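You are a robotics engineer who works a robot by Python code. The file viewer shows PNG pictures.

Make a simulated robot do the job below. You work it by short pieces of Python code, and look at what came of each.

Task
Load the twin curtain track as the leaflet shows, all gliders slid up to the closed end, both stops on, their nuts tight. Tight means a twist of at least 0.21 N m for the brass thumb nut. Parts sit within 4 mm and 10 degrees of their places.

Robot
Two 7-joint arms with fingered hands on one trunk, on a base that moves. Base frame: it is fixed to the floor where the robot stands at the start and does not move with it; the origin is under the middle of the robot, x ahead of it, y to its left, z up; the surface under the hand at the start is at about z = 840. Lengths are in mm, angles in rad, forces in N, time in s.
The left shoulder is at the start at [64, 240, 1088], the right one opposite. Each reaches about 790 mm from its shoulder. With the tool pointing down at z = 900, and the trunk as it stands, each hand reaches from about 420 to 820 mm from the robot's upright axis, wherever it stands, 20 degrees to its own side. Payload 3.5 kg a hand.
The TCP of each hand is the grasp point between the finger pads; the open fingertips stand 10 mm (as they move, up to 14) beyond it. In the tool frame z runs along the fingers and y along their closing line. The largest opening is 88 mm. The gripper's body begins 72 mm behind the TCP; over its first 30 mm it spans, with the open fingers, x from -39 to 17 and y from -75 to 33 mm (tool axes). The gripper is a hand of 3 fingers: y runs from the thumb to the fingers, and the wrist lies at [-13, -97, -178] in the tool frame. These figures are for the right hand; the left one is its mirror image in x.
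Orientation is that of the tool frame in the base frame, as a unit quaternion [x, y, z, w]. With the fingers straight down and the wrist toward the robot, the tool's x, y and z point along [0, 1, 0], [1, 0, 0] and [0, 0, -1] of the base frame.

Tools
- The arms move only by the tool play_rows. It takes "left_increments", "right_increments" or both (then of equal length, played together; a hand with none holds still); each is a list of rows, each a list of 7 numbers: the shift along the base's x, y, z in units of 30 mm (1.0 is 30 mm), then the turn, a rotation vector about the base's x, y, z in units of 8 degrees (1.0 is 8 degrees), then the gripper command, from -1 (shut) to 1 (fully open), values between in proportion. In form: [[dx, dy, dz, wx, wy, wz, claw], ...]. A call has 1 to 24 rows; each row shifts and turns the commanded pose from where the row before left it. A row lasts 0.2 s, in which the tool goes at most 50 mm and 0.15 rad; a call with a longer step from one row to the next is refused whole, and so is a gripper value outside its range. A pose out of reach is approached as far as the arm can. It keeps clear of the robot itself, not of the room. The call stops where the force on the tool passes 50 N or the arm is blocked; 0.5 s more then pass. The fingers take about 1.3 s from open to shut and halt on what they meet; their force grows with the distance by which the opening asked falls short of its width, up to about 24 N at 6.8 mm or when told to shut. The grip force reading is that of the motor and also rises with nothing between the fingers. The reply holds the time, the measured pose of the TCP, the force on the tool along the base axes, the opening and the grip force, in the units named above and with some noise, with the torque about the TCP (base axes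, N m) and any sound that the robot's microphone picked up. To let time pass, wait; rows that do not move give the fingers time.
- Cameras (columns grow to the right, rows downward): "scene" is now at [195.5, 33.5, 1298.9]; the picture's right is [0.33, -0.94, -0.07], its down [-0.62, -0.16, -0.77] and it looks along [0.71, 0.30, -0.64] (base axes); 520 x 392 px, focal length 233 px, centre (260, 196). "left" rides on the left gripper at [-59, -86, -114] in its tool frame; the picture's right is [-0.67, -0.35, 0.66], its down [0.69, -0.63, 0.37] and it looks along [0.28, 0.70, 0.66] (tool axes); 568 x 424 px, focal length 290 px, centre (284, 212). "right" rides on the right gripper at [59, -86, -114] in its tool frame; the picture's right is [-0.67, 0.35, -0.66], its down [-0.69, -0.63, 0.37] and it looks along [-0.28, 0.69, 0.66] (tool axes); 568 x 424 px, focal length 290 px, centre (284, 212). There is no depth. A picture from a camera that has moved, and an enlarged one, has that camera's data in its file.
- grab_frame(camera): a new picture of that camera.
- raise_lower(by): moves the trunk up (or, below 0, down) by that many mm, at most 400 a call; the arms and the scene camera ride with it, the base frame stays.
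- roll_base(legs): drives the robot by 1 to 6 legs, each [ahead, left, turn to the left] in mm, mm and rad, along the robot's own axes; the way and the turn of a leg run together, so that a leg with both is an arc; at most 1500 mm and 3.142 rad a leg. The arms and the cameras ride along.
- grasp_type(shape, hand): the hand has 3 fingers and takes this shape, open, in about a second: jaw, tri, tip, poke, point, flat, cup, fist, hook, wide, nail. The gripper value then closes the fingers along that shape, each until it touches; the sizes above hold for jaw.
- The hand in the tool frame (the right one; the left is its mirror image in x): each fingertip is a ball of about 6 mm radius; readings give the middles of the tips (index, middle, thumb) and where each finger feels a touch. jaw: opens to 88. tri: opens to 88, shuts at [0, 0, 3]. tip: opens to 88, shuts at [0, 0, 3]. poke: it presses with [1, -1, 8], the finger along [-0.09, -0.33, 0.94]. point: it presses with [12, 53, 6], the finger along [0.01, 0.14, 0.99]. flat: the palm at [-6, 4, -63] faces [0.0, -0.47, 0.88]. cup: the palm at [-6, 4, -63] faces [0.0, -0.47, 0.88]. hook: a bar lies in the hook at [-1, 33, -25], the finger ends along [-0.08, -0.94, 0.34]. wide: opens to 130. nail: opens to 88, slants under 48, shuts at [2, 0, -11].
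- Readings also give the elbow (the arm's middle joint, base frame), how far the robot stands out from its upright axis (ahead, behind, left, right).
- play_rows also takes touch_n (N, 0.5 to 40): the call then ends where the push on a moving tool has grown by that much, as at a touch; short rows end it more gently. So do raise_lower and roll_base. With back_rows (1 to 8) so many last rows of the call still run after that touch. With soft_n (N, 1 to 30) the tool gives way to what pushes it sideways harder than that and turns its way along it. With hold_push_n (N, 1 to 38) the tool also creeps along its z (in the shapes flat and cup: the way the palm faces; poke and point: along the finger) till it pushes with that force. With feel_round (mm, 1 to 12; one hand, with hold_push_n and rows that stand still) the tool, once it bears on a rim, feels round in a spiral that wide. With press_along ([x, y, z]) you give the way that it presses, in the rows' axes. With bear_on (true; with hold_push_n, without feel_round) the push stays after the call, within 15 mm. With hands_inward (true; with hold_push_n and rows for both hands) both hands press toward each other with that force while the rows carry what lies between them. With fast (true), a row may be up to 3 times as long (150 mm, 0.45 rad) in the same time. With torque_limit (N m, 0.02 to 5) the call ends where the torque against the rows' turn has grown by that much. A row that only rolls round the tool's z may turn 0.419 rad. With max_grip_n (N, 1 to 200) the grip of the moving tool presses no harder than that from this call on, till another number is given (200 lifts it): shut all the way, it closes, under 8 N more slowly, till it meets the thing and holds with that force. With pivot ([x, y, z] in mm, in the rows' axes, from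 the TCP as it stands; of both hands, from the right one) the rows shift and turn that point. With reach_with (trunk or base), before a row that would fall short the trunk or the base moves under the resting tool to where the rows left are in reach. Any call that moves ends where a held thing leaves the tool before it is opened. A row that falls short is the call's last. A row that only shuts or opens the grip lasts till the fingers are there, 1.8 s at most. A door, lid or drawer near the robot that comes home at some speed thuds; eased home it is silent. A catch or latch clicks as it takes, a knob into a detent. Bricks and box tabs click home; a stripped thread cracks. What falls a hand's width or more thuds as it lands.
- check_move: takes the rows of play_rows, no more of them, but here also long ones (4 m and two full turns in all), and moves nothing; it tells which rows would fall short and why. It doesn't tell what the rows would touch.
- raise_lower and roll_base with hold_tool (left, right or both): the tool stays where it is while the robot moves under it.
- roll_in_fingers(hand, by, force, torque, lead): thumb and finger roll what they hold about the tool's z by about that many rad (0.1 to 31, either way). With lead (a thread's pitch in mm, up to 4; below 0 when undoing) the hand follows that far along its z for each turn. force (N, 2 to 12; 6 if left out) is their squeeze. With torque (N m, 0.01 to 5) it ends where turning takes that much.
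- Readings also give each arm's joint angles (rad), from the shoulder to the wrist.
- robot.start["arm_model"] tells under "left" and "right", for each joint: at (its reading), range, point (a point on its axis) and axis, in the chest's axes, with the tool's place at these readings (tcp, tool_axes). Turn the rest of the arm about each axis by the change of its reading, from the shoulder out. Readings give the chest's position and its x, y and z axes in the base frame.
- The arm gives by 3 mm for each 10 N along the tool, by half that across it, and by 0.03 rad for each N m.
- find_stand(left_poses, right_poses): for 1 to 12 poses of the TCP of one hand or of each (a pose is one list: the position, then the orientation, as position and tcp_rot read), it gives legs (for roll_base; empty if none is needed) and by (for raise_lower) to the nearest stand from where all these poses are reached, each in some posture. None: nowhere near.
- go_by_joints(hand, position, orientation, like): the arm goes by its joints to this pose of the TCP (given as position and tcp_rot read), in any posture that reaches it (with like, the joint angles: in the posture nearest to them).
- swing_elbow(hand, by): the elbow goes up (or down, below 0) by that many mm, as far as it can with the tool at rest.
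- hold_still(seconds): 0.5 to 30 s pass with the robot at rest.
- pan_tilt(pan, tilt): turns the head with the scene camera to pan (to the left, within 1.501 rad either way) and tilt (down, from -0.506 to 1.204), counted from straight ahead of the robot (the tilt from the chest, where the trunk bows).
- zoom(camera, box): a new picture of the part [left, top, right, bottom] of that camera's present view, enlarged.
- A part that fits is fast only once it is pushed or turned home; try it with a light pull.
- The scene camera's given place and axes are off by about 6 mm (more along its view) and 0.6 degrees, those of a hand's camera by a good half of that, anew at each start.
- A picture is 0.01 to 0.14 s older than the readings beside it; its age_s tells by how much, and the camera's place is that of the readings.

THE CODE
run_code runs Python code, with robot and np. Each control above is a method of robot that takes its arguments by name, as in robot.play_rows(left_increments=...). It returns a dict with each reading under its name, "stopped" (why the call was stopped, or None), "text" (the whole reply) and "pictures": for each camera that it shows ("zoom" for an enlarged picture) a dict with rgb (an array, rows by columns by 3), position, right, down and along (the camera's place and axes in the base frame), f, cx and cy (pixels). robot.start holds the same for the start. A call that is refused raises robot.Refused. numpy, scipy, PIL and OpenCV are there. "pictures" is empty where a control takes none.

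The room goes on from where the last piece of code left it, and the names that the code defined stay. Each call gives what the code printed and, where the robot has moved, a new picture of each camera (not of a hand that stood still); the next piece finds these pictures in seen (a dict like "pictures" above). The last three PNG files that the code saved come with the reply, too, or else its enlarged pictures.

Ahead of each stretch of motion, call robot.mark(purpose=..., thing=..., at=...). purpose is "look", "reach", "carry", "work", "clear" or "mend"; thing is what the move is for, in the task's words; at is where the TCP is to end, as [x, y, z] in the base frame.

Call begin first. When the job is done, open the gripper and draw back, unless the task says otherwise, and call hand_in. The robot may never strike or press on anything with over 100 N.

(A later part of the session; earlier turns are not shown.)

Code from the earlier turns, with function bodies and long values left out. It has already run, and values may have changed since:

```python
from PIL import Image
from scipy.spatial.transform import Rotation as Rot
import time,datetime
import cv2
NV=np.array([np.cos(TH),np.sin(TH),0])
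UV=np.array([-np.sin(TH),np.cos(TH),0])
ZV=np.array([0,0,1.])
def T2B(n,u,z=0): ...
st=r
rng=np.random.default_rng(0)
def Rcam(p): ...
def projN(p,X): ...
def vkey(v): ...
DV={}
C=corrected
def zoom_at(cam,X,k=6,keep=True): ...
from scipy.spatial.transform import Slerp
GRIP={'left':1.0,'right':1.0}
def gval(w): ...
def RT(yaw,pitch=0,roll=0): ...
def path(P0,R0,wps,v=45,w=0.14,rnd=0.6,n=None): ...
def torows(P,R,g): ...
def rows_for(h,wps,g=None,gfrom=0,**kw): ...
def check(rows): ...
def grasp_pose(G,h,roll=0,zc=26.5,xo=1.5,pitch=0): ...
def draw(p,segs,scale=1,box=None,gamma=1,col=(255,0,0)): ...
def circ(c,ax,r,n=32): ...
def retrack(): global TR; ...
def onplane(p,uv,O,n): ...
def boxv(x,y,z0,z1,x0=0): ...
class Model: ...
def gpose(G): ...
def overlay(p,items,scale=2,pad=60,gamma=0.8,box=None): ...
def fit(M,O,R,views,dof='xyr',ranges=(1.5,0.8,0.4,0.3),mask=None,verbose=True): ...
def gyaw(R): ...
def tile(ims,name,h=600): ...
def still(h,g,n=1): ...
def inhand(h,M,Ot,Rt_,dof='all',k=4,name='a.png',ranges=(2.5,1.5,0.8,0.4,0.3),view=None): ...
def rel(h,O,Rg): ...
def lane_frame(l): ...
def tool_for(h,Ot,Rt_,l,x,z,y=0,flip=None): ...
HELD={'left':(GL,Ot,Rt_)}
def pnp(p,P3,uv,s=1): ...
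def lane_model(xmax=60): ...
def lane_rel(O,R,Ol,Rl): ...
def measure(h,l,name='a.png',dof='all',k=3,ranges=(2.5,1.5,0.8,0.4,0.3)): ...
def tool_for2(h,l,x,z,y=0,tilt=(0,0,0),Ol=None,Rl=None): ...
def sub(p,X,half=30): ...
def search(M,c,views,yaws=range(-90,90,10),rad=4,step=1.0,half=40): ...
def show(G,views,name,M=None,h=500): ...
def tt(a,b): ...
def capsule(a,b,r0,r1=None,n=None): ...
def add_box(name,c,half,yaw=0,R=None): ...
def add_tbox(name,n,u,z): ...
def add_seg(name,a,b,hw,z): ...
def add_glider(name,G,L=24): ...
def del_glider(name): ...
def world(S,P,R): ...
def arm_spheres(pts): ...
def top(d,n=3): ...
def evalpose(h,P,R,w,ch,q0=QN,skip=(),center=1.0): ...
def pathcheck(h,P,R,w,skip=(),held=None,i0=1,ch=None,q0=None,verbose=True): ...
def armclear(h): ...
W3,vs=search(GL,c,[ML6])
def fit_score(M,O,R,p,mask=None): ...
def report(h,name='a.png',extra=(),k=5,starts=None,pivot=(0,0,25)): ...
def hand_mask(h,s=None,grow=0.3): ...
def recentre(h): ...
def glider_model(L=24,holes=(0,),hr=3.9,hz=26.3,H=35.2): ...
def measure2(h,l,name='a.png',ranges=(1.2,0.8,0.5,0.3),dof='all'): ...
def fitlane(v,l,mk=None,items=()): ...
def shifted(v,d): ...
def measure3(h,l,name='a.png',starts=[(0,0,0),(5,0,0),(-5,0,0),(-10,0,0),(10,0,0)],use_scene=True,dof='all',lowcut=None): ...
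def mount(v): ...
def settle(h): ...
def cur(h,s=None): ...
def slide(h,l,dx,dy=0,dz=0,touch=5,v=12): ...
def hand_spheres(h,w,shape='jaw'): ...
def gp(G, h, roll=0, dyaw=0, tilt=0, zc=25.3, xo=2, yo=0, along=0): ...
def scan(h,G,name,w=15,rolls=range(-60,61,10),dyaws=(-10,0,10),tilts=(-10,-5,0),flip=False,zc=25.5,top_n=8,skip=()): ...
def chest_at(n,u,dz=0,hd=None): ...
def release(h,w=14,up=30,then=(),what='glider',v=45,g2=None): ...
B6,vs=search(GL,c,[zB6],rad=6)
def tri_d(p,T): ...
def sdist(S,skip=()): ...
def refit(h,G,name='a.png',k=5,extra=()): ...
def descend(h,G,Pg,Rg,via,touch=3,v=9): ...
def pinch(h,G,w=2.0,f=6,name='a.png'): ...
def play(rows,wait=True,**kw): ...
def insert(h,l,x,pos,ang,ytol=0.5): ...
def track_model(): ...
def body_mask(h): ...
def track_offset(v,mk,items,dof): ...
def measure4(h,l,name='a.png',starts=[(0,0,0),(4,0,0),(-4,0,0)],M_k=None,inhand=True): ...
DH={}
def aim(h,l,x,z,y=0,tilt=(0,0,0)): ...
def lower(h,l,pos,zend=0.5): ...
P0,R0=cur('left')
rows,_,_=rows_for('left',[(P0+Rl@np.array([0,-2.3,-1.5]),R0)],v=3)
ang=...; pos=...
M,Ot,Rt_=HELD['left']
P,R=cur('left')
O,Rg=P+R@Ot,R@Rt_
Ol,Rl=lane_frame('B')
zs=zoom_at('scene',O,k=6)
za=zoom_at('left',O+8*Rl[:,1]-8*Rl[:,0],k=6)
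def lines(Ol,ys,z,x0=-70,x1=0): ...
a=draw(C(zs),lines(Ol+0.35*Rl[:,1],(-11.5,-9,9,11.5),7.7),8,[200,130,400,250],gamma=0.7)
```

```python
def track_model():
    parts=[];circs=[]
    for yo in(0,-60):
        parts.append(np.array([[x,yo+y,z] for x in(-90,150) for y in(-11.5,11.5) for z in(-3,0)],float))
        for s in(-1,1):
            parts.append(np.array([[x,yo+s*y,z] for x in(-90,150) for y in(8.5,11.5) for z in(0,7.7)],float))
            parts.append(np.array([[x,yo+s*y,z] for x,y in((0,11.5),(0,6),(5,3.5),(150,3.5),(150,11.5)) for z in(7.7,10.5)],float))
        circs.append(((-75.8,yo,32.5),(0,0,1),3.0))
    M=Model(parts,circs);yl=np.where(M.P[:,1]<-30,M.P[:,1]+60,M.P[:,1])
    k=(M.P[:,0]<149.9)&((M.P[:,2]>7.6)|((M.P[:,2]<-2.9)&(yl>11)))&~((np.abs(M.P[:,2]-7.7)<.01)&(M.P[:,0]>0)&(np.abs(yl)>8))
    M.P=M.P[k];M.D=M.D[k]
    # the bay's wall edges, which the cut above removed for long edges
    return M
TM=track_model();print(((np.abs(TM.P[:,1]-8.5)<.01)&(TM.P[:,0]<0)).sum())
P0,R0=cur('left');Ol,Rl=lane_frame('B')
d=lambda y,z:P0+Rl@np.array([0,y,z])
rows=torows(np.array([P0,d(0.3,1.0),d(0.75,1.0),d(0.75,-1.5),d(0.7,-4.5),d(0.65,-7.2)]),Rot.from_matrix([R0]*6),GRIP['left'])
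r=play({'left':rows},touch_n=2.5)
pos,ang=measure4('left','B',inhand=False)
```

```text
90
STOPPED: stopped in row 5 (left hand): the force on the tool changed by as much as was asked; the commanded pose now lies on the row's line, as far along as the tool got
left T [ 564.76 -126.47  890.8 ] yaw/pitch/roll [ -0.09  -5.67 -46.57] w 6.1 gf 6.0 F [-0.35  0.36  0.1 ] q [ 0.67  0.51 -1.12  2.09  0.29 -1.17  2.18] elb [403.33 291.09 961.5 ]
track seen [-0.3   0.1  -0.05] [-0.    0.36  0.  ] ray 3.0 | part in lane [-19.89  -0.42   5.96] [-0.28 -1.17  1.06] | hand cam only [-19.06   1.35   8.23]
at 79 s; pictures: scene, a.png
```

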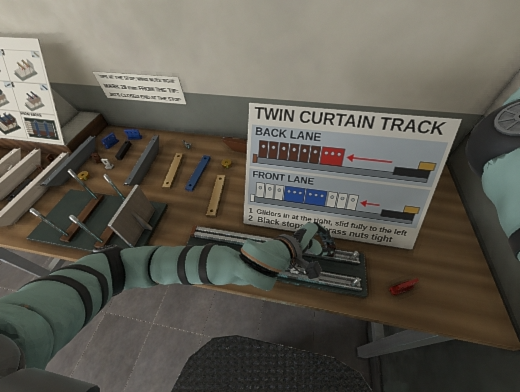

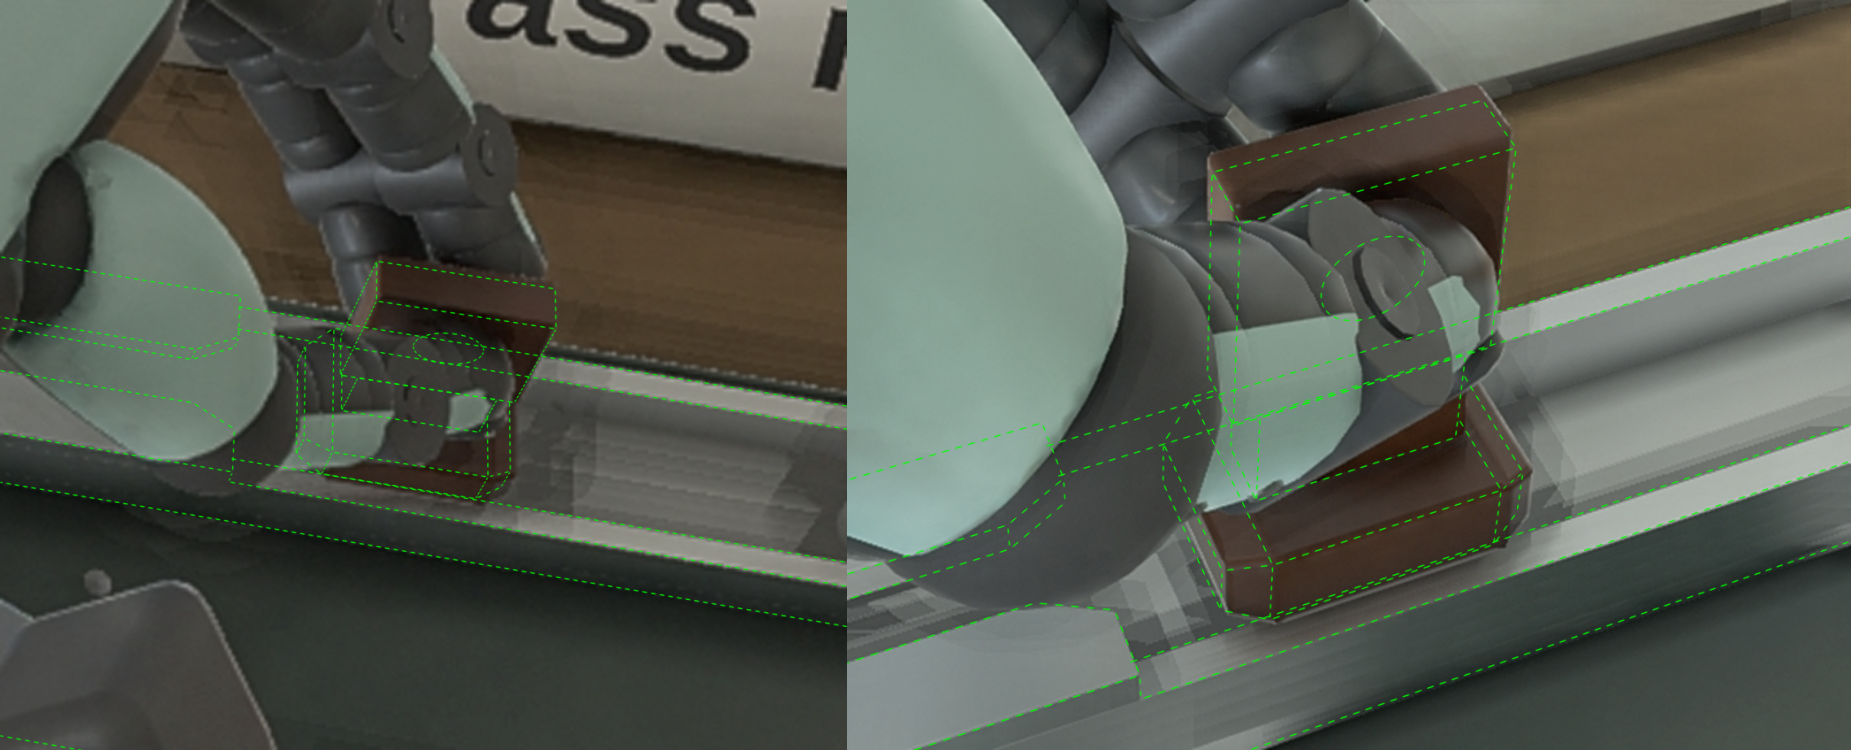

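```python
pos,ang=measure4('left','B',starts=[(0,0,0),(4,0,0),(-4,0,0)])
def edge_pose(h,l,x,yf,zf,tau):
    t=np.radians(tau);return aim(h,l,x,zf+8*np.sin(t),y=yf+8*np.cos(t),tilt=(tau,0,0))
def leadin(h,l,x,pre=(),tau=11,touch=3.5,over=1.4):
    K=list(pre)+[edge_pose(h,l,x,-6.6,9.4,tau),edge_pose(h,l,x,-6.6,6.1,tau),edge_pose(h,l,x,-8.2,6.0,tau),edge_pose(h,l,x,-8.5-over,5.9,tau),edge_pose(h,l,x,-8.5-over,4.2,tau-3),edge_pose(h,l,x,-9.4,2.2,tau-7),edge_pose(h,l,x,-8.1,0.5,0)]
    P0,R0=cur(h);rows=torows(np.array([P0]+[k[0] for k in K]),Rot.from_matrix([R0]+[k[1] for k in K]),GRIP[h])
    return play({h:rows},touch_n=touch)
P0,R0=cur('left')
r=leadin('left','B',-20,pre=[(P0+2*ZV,R0),edge_pose('left','B',-20,-6.6,9.8,6)])
pos,ang=measure4('left','B',name='b.png')
```

```text
in-hand scores [82, 81, 81]
track seen [-0.29  0.1  -0.05] [0.   0.37 0.  ] ray -1.75 | part in lane [-19.72   1.32   7.9 ] [ 2.51 -0.97  0.92] | hand cam only [-19.88   1.03   7.34]
left T [ 563.97 -125.04  883.9 ] yaw/pitch/roll [ -0.97  -8.5  -47.48] w 5.2 gf 5.9 F [ 0.07 -0.21  1.6 ] q [ 0.63  0.51 -1.13  2.07  0.19 -1.08  2.14] elb [391.49 295.02 951.1 ]
  off aim [ 0.26 -0.42 -0.13]
in-hand scores [68, 65, 65]
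track seen [-1.64 -0.14 -0.47] [0.   0.31 0.  ] ray 1.0 | part in lane [-18.78   0.05   0.66] [-1.   -1.17  0.25] | hand cam only [-18.9   -0.27   0.46]
at 82 s; pictures: scene, left, a.png, b.png
```

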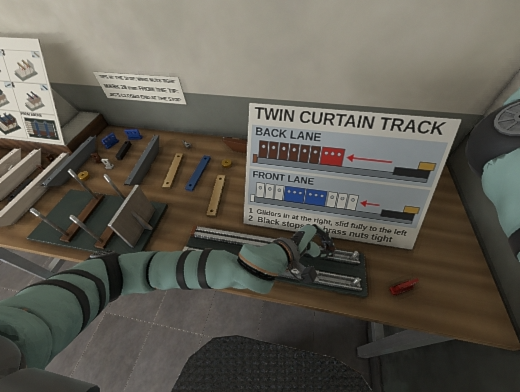

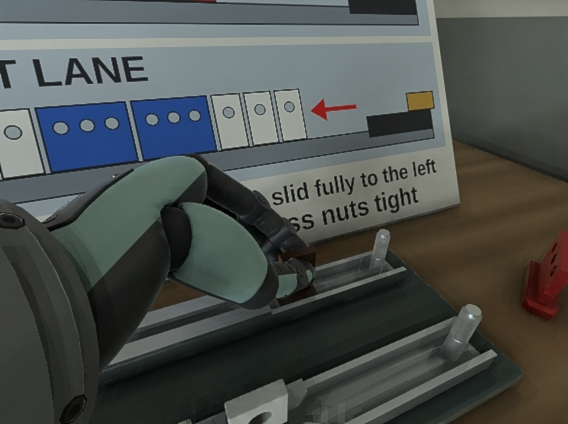

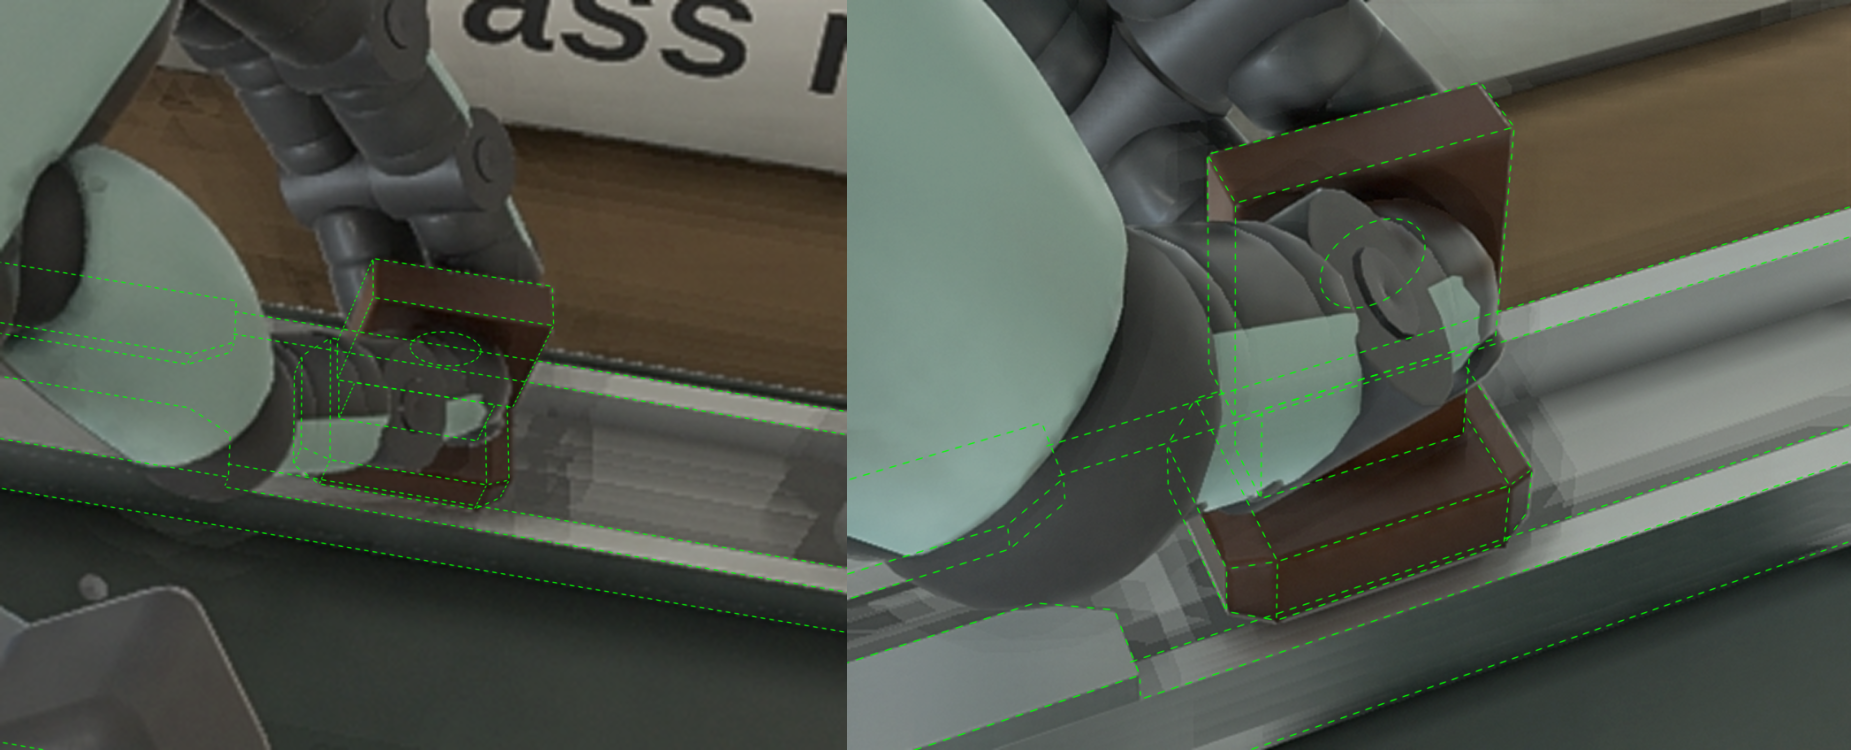

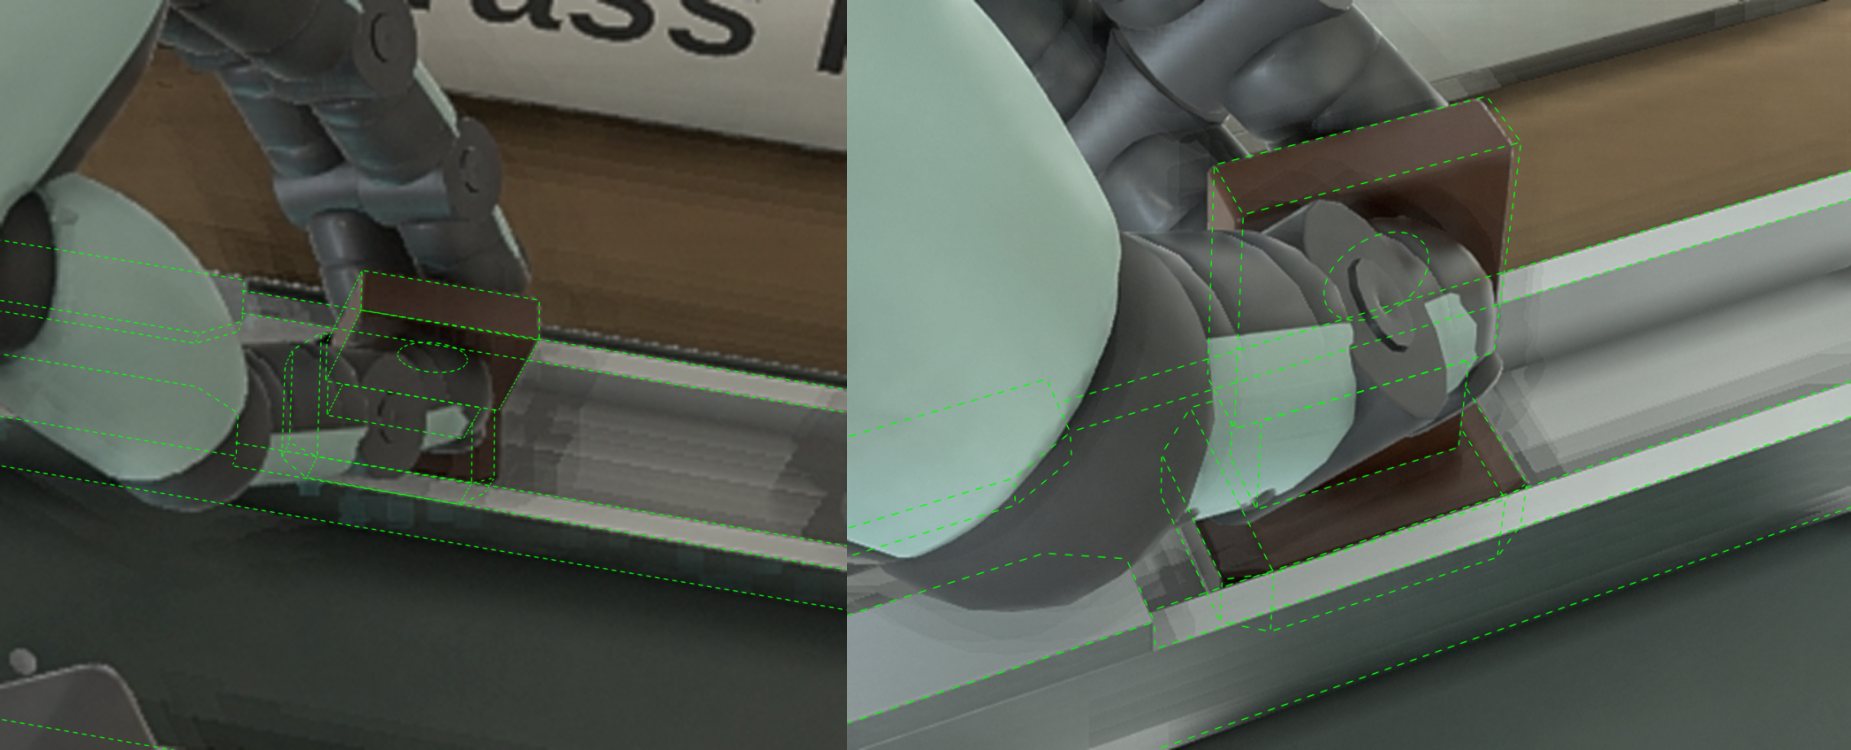

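```python
robot.mark(purpose='work',thing='brown glider 1, slide into the back lane',at=(cur('left')[0]+42*UV).tolist())
r=slide('left','B',42);print(st['left_fingertips'],st.get('left_touch'))
add_tbox('gB',(560,568),(-100,-72),(866,892))
S=hand_spheres('left',12);axW=RT(W3['yaw'])[:,0]
for c in[(-50,15,-14),(-55,18,-15),(-55,15,-15),(-58,20,-16),(-52,12,-17),(-50,10,-18)]:
    P_,R_=gp(W3,'left',*c,zc=26,yo=1.0)
    print(c,[top(sdist(world(S,P_+a*axW+z*ZV,R_),('W3','W3_foot')),2) for a,z in[(0,0),(6,12),(16,26),(50,45)]])
```

```text
left T [563.54 -83.59 884.  ] yaw/pitch/roll [ -0.92  -8.2  -47.53] w 5.1 gf 5.9 F [0.39 0.55 0.7 ] q [ 0.61  0.66 -1.11  2.15  0.19 -1.    2.14] elb [381.63 333.06 968.2 ]
  off aim [ 0.76 -0.01  0.03]
[[-4.4, 6.1, 1.3], [8.8, 5.4, 2.8], [-0.3, -6.2, 1.9]] [[-5.1, 1.8, 1.9], [9.4, 1.5, 1.6], [0.8, -3.5, 1.6]]
(-50, 15, -14) ['brownsect:1 leaflet:6', 'leaflet:3 brownsect:6', 'leaflet:5 brownsect:13', 'brownsect:24 leaflet:33']
(-55, 18, -15) ['brownsect:1 leaflet:7', 'leaflet:6 brownsect:6', 'leaflet:9 brownsect:13', 'brownsect:24 leaflet:38']
(-55, 15, -15) ['brownsect:-0 leaflet:13', 'brownsect:5 leaflet:12', 'brownsect:13 leaflet:17', 'brownsect:24 leaflet:45']
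(-58, 20, -16) ['brownsect:2 leaflet:8', 'brownsect:6 leaflet:7', 'leaflet:11 brownsect:13', 'brownsect:24 leaflet:40']
(-52, 12, -17) ['brownsect:1 leaflet:13', 'brownsect:6 leaflet:12', 'brownsect:13 leaflet:17', 'brownsect:25 leaflet:45']
(-50, 10, -18) ['brownsect:1 leaflet:13', 'brownsect:6 leaflet:12', 'brownsect:14 leaflet:17', 'brownsect:25 leaflet:45']
at 84 s; pictures: scene, left
```

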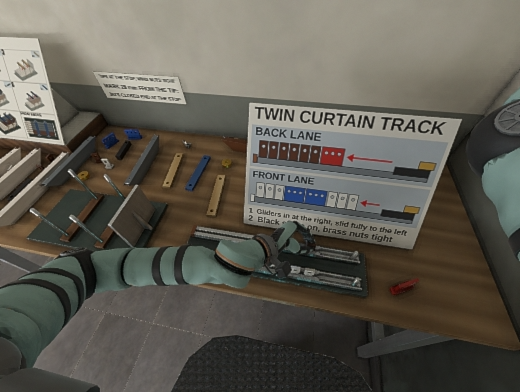

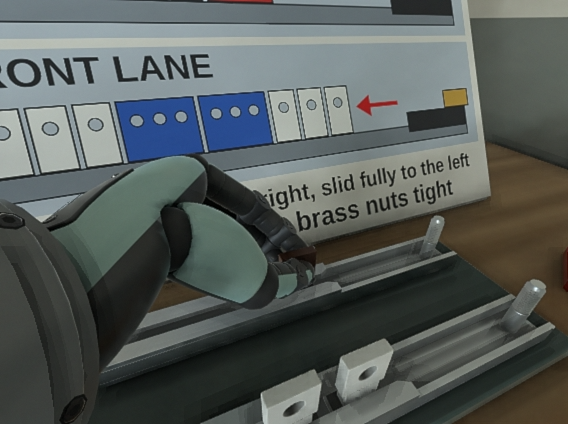

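```python
PgW,RgW=gp(W3,'left',-53,14,-16,zc=26,yo=1.0)
P0,R0=cur('left');Rm=Slerp([0,1],Rot.from_matrix([R0,RgW]))
rows,PP,RR=release('left',w=11,then=[(T2B(600,60,975),Rm(0.6).as_matrix()),(T2B(720,175,995),RgW),(T2B(835,140,950),RgW),(PgW+50*axW+45*ZV-6*NV,RgW,35),(PgW+20*axW+30*ZV,RgW,25)])
pathcheck('left',PP,RR,12,i0=3)
t=robot.check_move(left_increments=rows)['text'];print(t)
if t.startswith('every'):
    robot.mark(purpose='clear',thing='brown glider 1',at=(P0+30*ZV).tolist())
    r=play({'left':rows[:3]},wait=False)
    robot.mark(purpose='reach',thing='white glider 3, behind the leaflet',at=PgW.tolist())
    r=play({'left':rows[3:-2]});c=armclear('left')
    if c>25:
        r=play({'left':rows[-2:]});armclear('left');W3=refit('left',W3)
```

```text
18 rows | hand gB:1@3 W3:15@18 brownsect:15@18 leaflet:17@18 trackB:22@3 | arm jigplate:43@5 post0:66@5 | held  | margin 0.22 ik err 0.0
every row is in reach
left fingertips at the last pose, as now bent (base frame): [[840.0, 165.0, 905.0], [842.0, 172.0, 894.0], [829.0, 167.0, 898.0]]
left T [563.78 -82.01 909.7 ] yaw/pitch/roll [ -0.92  -8.2  -47.53] w 9.3 gf 0.0 F [ 0.05 -0.31 -0.1 ] q [ 0.64  0.67 -1.08  2.21  0.29 -1.09  2.14] elb [390.98 338.6  974.6 ]
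left T [854.29  74.91 919.9 ] yaw/pitch/roll [ -7.67 -16.   -52.69] w 9.1 gf 0.0 F [-0.76  0.32  0.7 ] q [ 1.26  0.73 -1.5   0.87  0.14  0.54  1.97] elb [ 500.97  309.72 1111.8 ]
  off aim [ 0.84 -2.56  0.23]
arm jigplate:60 nut1:103 post1:103 | hand brownsect:32 leaflet:41 W3:49 table:66
left T [850.63  39.76 901.1 ] yaw/pitch/roll [ -7.67 -16.   -52.69] w 9.1 gf 0.0 F [-0.45  0.37  0.1 ] q [ 1.23  0.65 -1.47  0.85  0.16  0.48  1.94] elb [ 502.79  290.52 1096.1 ]
  off aim [1.77 1.78 0.23]
arm jigplate:61 leaflet:78 nut1:85 | hand W3:16 leaflet:17 brownsect:17 W3_foot:43
refit [205, 205, 193, 189, 80] [846.41  21.57 841.  ] -21.1 moved [0.72 1.29 0.  ]
at 89 s; pictures: scene, left, a.png
```

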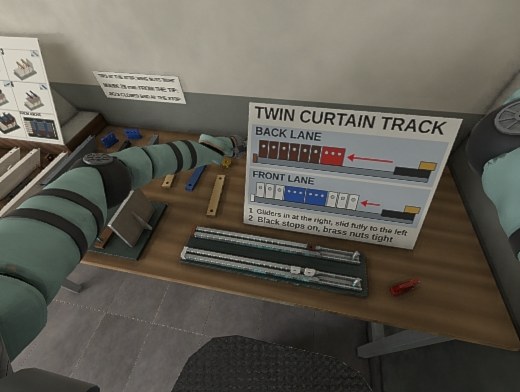

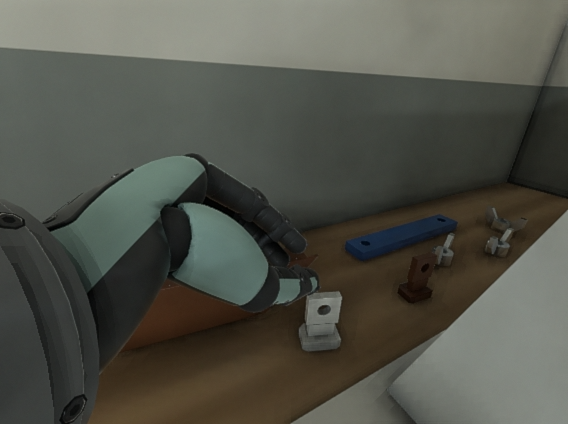

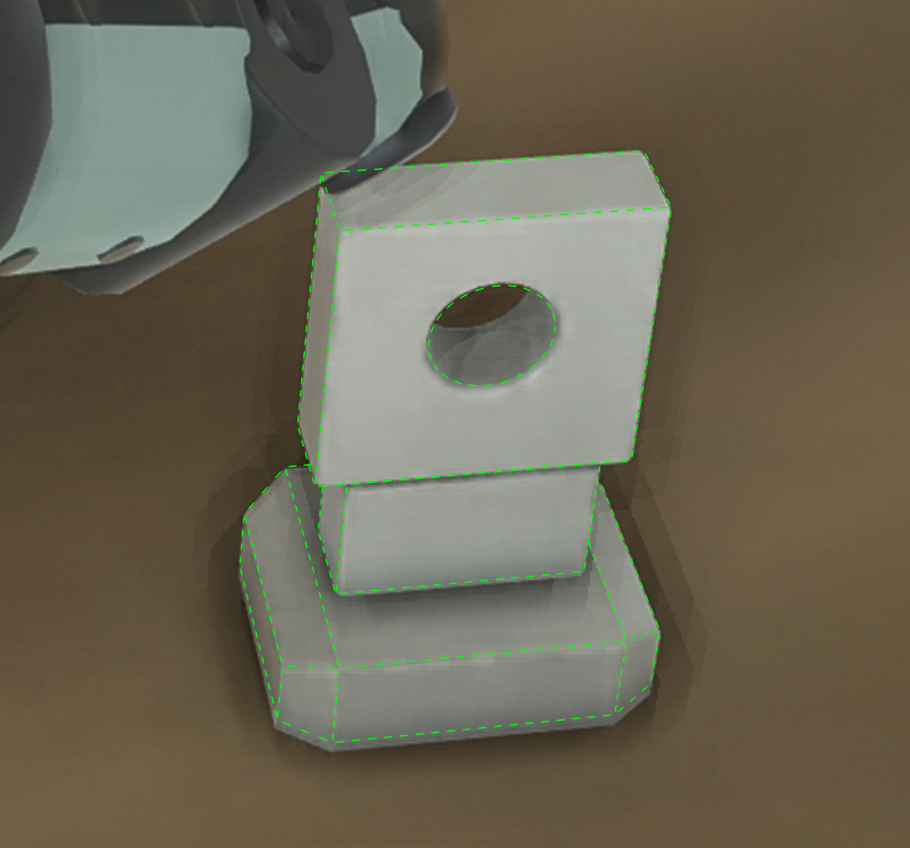

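```python
print(st['left_fingertips'])
zB6b=zoom_at('left',B6['c']+17*ZV,k=6)
PgW,RgW=gp(W3,'left',-53,14,-16,zc=26,yo=0.3)
rows=descend('left',W3,PgW,RgW,[8*axW+15*ZV])
for x in rows:x[6]=gval(14)
r=play({'left':rows},touch_n=3);armclear('left');print(st['left_fingertips'],st.get('left_touch'))
if not r['stopped']: pinch('left',W3)
```

```text
[[-4.4, 11.7, 4.2], [8.9, 11.1, 2.9], [-0.5, -12.4, 3.2]]
tips at grasp [[2.1, 11.4, 33.6], [-7.2, 11.3, 24.0], [4.5, -11.2, 24.5]]
6 rows | hand W3:0@4 brownsect:1@6 leaflet:11@4 W3_foot:12@6 table:18@6 | arm table:53@6 nut1:58@6 | held  | margin 0.68 ik err 0.0
left T [844.63  21.76 870.3 ] yaw/pitch/roll [ -7.52 -15.93 -52.71] w 12.2 gf 0.0 F [ 0.33 -0.46 -0.3 ] q [ 1.18  0.57 -1.43  0.78  0.16  0.48  1.88] elb [ 498.94  271.38 1074.2 ]
  off aim [-0.85 -0.26 -0.12]
arm table:55 jigplate:57 nut1:62 | hand brownsect:1 W3:3 leaflet:11 W3_foot:11
[[-4.8, 12.2, 4.2], [9.0, 12.9, 3.9], [0.2, -14.0, 2.2]] None
tips before [[2.9, 11.1, 33.8], [-6.3, 12.6, 23.6], [4.2, -13.7, 24.0]]
left T [844.66  21.96 870.4 ] yaw/pitch/roll [ -7.52 -15.93 -52.71] w 4.2 gf 5.6 F [-0.79  0.12  0.4 ] q [ 1.18  0.57 -1.43  0.78  0.16  0.48  1.88] elb [ 498.94  271.38 1074.2 ]
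  off aim [0.02 0.18 0.21]
[[-5.7, 6.0, 3.5], [8.2, 7.5, 2.0], [-0.5, -7.1, 2.0]] [[-4.7, 0.7, 2.9], None, [-1.8, -2.6, 4.1]]
scores [74, 74, 58, 44, 37, 35, 31, 16, 16] shift in part frame [-0.27 -1.02  1.78] rot [-3.77  1.07 -3.98]
tips in part frame [[4.8, 7.1, 30.5], [-5.1, 8.5, 20.6], [1.3, -6.1, 26.5]]
at 93 s; pictures: scene, left, a.png
```

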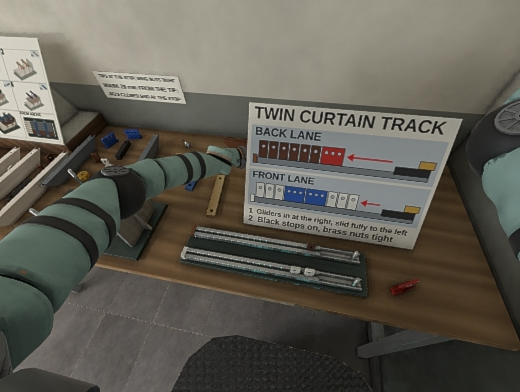

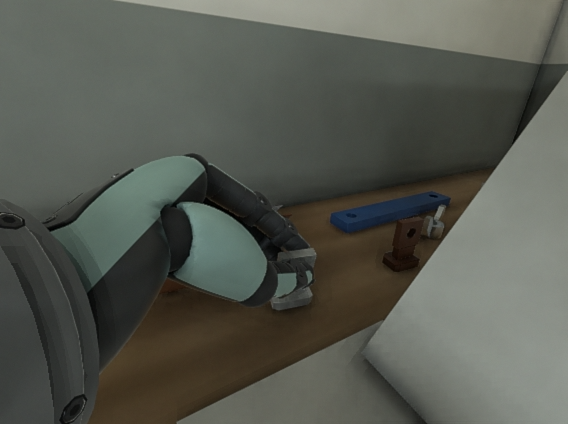

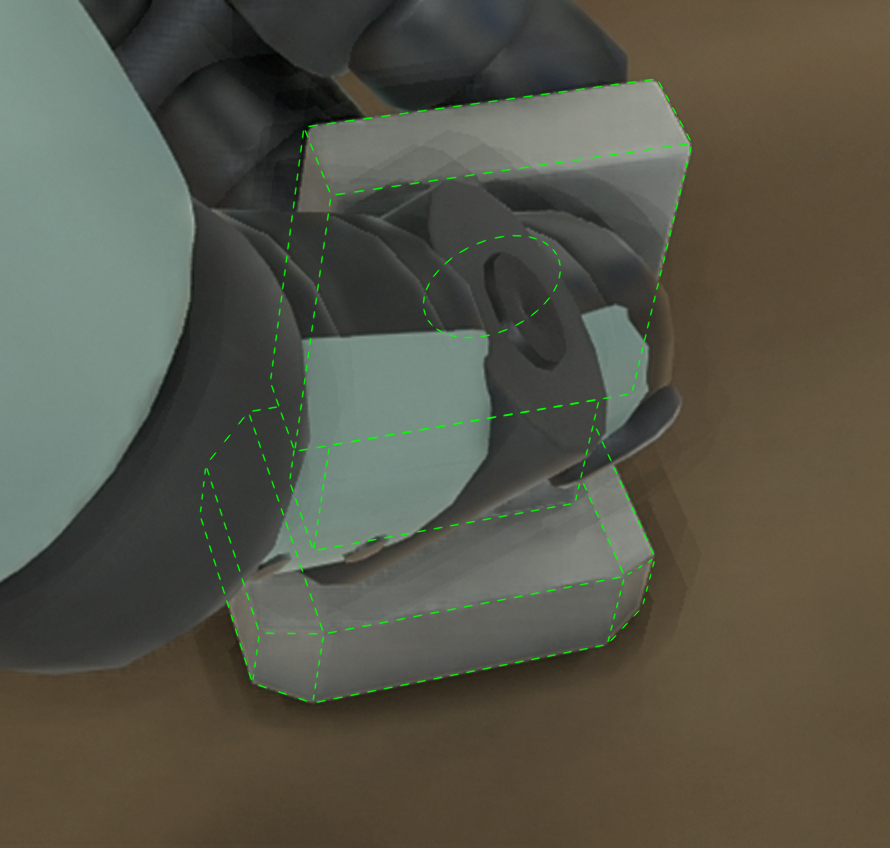

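```python
del_glider('W3');DH['left']=np.zeros(3)
Ph,Rh=edge_pose('left','F',-20,-6.6,14,11)
P0,R0=cur('left');Rm=Slerp([0,1],Rot.from_matrix([R0,Rh]))
wps=[(P0+T2B(-1,7,16),R0,14),(P0+T2B(0,55,48),R0,35),(T2B(825,140,950),R0),(T2B(720,170,990),R0),(T2B(600,90,985),Rm(0.5).as_matrix()),(T2B(520,-30,960),Rm(0.85).as_matrix()),(Ph+T2B(0,12,35),Rh),(Ph,Rh,25)]
rows,PP,RR=rows_for('left',wps,rnd=0.5)
pathcheck('left',PP,RR,6,held=HELD['left'])
t=robot.check_move(left_increments=rows[:24])['text'];print(t)
if t.startswith('every'):
    robot.mark(purpose='carry',thing='white glider 3 to the front lane',at=Ph.tolist())
    r=play({'left':rows});print(st['left_fingertips'],st.get('left_touch'));armclear('left')
    pos,ang=measure4('left','F',starts=[(0,0,0),(5,0,0),(-5,0,0),(0,0,5),(0,0,-5),(-5,0,5)])
```

```text
19 rows | hand brownsect:5@1 leaflet:9@1 gF:16@19 trackF:16@19 gB:19@19 | arm jigplate:51@8 table:57@1 | held trackF:3@19 table:3@1 gF:7@18 | margin 0.03 ik err 0.0
every row is in reach
left fingertips at the last pose, as now bent (base frame): [[529.0, -53.0, 899.0], [528.0, -44.0, 888.0], [515.0, -53.0, 897.0]]
left T [ 509.19 -127.37  897.6 ] yaw/pitch/roll [  4.63   7.   -51.47] w 3.1 gf 3.0 F [ 0.88  0.47 -0.2 ] q [ 0.71  0.53 -1.24  2.24  0.39 -1.38  2.55] elb [411.19 294.23 963.  ]
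  off aim [-0.57 -0.53 -0.6 ]
[[-5.7, 6.0, 3.5], [10.0, 9.2, 2.6], [-0.5, -7.1, 2.0]] [[-5.7, 2.2, 3.0], [9.8, 4.2, 2.8], [-1.3, -2.8, 1.6]]
arm jigplate:40 jigbase:74 table:74 | hand gF:15 trackF:16 gB:21 trackB:32
in-hand scores [55, 49, 49, 48, 47, 45]
track seen [-0.45  0.17  0.53] [0.   0.39 0.  ] ray 3.0 | part in lane [-22.16   0.12  12.89] [ 9.46 -1.31 -1.65] | hand cam only [-21.14   1.23  15.58]
at 98 s; pictures: scene, left, a.png
```

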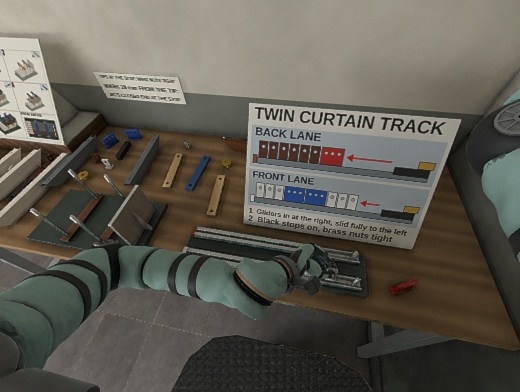

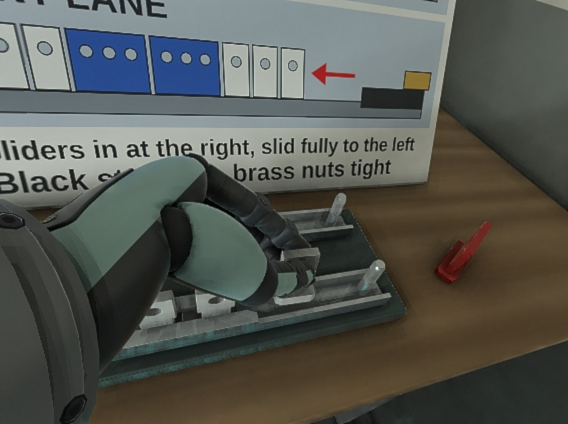

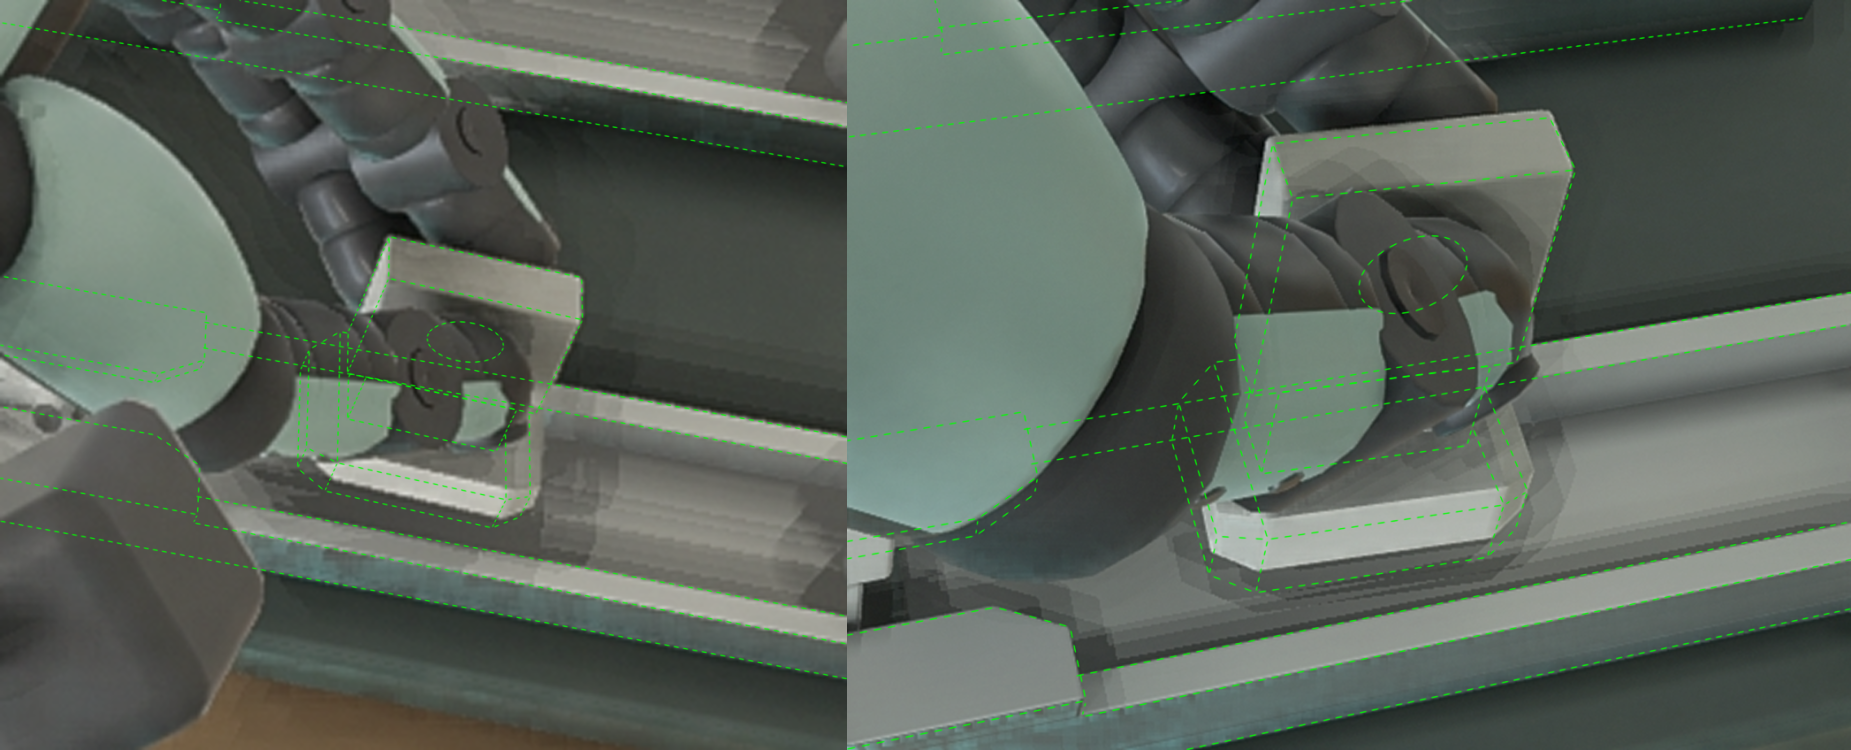

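```python
def fit_score(M,O,R,p,mask=None,cap=0.16,blur=1.1):
    pc=C(p);v=M.visible(R.T@(pc['position']-O));P=M.P[v]@R.T+O;D=M.D[v]@R.T
    uv,zz=projN(pc,P);t=projN(pc,P+.1*D)[0]-uv;t/=np.linalg.norm(t,axis=1)[:,None]+1e-9;nn=np.c_[-t[:,1],t[:,0]]
    key='sm%.1f'%blur
    if key not in p: p[key]=cv2.GaussianBlur((np.asarray(p['rgb']).astype(np.float32)/255)**0.6,(0,0),blur)
    im=p[key];f=lambda S:cv2.remap(im,(S[None,:,0]-.5).astype(np.float32),(S[None,:,1]-.5).astype(np.float32),cv2.INTER_LINEAR,borderMode=cv2.BORDER_REPLICATE)[0]
    d=1.4*blur;g=np.linalg.norm(f(uv+d*nn)-f(uv-d*nn),axis=1);gt=np.linalg.norm(f(uv+d*t)-f(uv-d*t),axis=1)
    g=np.sqrt(np.minimum(np.maximum(g-gt,0),cap)/cap)
    if mask is not None:g=g[mask(p,P,uv)]
    return float((g-0.3).sum())
def shifted(v,d):
    q={k:x for k,x in v.items()};q['position']=v['position']-d;DV[vkey(q)]=DV.get(vkey(v),np.zeros(6));return q
def sub(p,X,half=30):
    pc=C(p);uv,zz=projN(pc,X);hp=int(half*pc['f']/zz);l,t=max(int(uv[0])-hp,0),max(int(uv[1])-hp,0)
    q={k:x for k,x in p.items() if not k.startswith('sm')};q['rgb']=np.asarray(p['rgb'])[t:int(uv[1])+hp,l:int(uv[0])+hp];q['cx']=p['cx']-l;q['cy']=p['cy']-t
    return q
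def global_fit(M,O,Rg,views,mk,sr=(6,3,4),stn=1.2,N=500,K=10,pivot=(0,0,25)):
    piv=O+Rg@np.array(pivot,float);cand=[(O,Rg)]
    for i in range(N):
        dR=Rot.from_rotvec(Rg@np.radians(rng.normal(size=3)*sr)).as_matrix();cand.append((piv+rng.normal(size=3)*stn+dR@(O-piv),dR@Rg))
    sc=[sum(fit_score(M,a,b,v,mk,blur=5.0 if v['cam']!='scene' else 2.0) for v in views) for a,b in cand]
    out=[]
    for i in [0]+list(np.argsort(sc)[::-1][:K]):
        a,b=fit(M,*cand[i],views,dof='all',ranges=(0.9,0.6,0.35),mask=mk,verbose=False);out.append((sum(fit_score(M,a,b,v,mk) for v in views),a,b))
    out.sort(key=lambda o:-o[0]);print('scores',[round(o[0]) for o in out[:7]])
    return out[0][1:]
def measure5(h,l,name='a.png',**kw):
    M,Ot,Rt_=HELD[h];P,R=cur(h);O,Rg=P+R@Ot,R@Rt_;Ol,Rl=lane_frame(l);mk0=hand_mask(h);mkb=body_mask(h);cen=O+Rg@M.P.mean(0)
    zA=zoom_at(h,cen,k=4.5 if M.L<30 else 3);zw=zoom_at(h,lane_frame('F')[0]-30*Rl[:,0]+30*NV,k=1.7);zs=zoom_at('scene',cen,k=6)
    dh=track_offset(zw,mkb,[(M,O,Rg)],'xyz');ds=track_offset(zs,mkb,[(M,O,Rg)],[0,1]);ds=ds-Rl[:,0]*(ds@Rl[:,0])
    zs2=shifted(zs,ds-dh)
    O1,R1=global_fit(M,O,Rg,[zA,zs2],lambda p,X,uv:(mkb if p['cam']=='scene' else mk0)(p,X,uv) if False else mk0(p,X,uv),**kw)
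    HELD[h]=(M,)+rel(h,O1,R1);DH[h]=dh
    pos,ang=lane_rel(O1,R1,Ol+dh,Rl);print('track seen',Rl.T@dh,Rl.T@ds,'| part in lane',pos,ang)
    F=lane_frame('F')[0]+dh
    tile([overlay(zs2,[(M,O1,R1),(TM,F,Rl)],scale=4,box=[130,80,390,310]),overlay(zA,[(M,O1,R1),(TM,F,Rl)],box=[0,0,568,424])],name,750)
    return pos,ang
t0=time.time();pos,ang=measure5('left','F');print(time.time()-t0)
```

```text
scores [140, 140, 139, 139, 99, 96, 94]
track seen [-0.44  0.17  0.53] [0.   0.38 0.  ] | part in lane [-23.64  -1.76  12.47] [ 6.5   1.17 -2.32]
12.317274332046509
at 98 s; pictures: a.png
```

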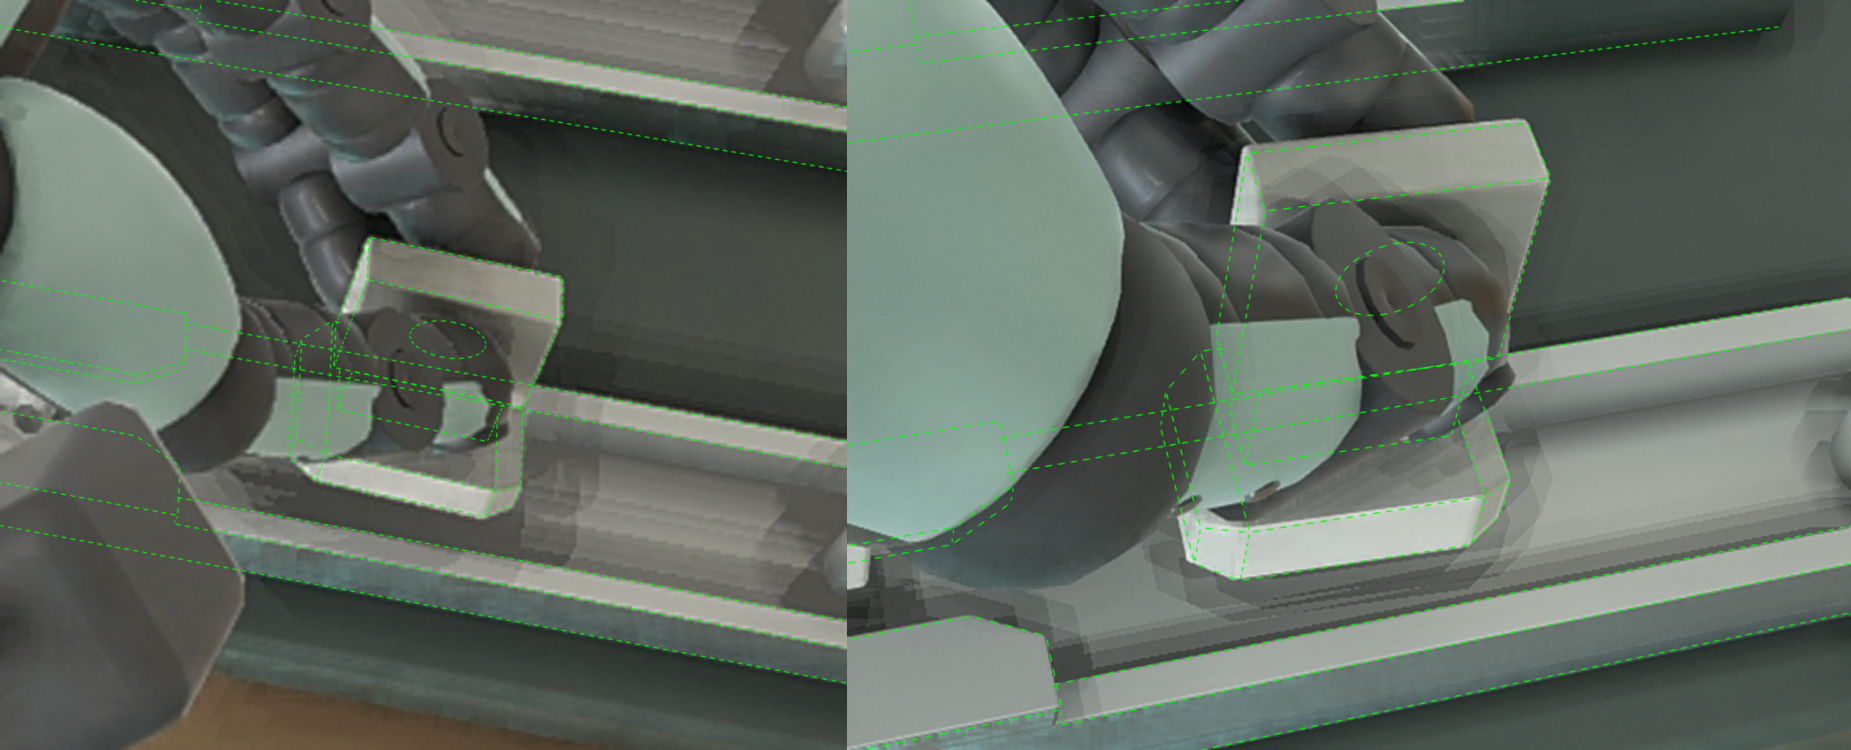

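```python
r=leadin('left','F',-22,pre=[edge_pose('left','F',-22,-6.6,11.5,9)])
pos,ang=measure5('left','F',sr=(3,2,2),stn=0.7,N=200,K=5)
```

```text
left T [ 504.4  -127.54  885.8 ] yaw/pitch/roll [  6.97   0.36 -50.96] w 2.4 gf 2.1 F [ 0.36  0.35 -0.4 ] q [ 0.66  0.5  -1.3   2.23  0.19 -1.42  2.58] elb [391.74 289.42 949.8 ]
  off aim [ 0.52  0.61 -0.61]
scores [92, 90, 90, 89, 88, 87]
track seen [-0.16 -0.13 -0.56] [0.   0.26 0.  ] | part in lane [-21.23  -2.87   2.9 ] [-6.09 -0.73  0.68]
at 100 s; pictures: scene, left, a.png
```

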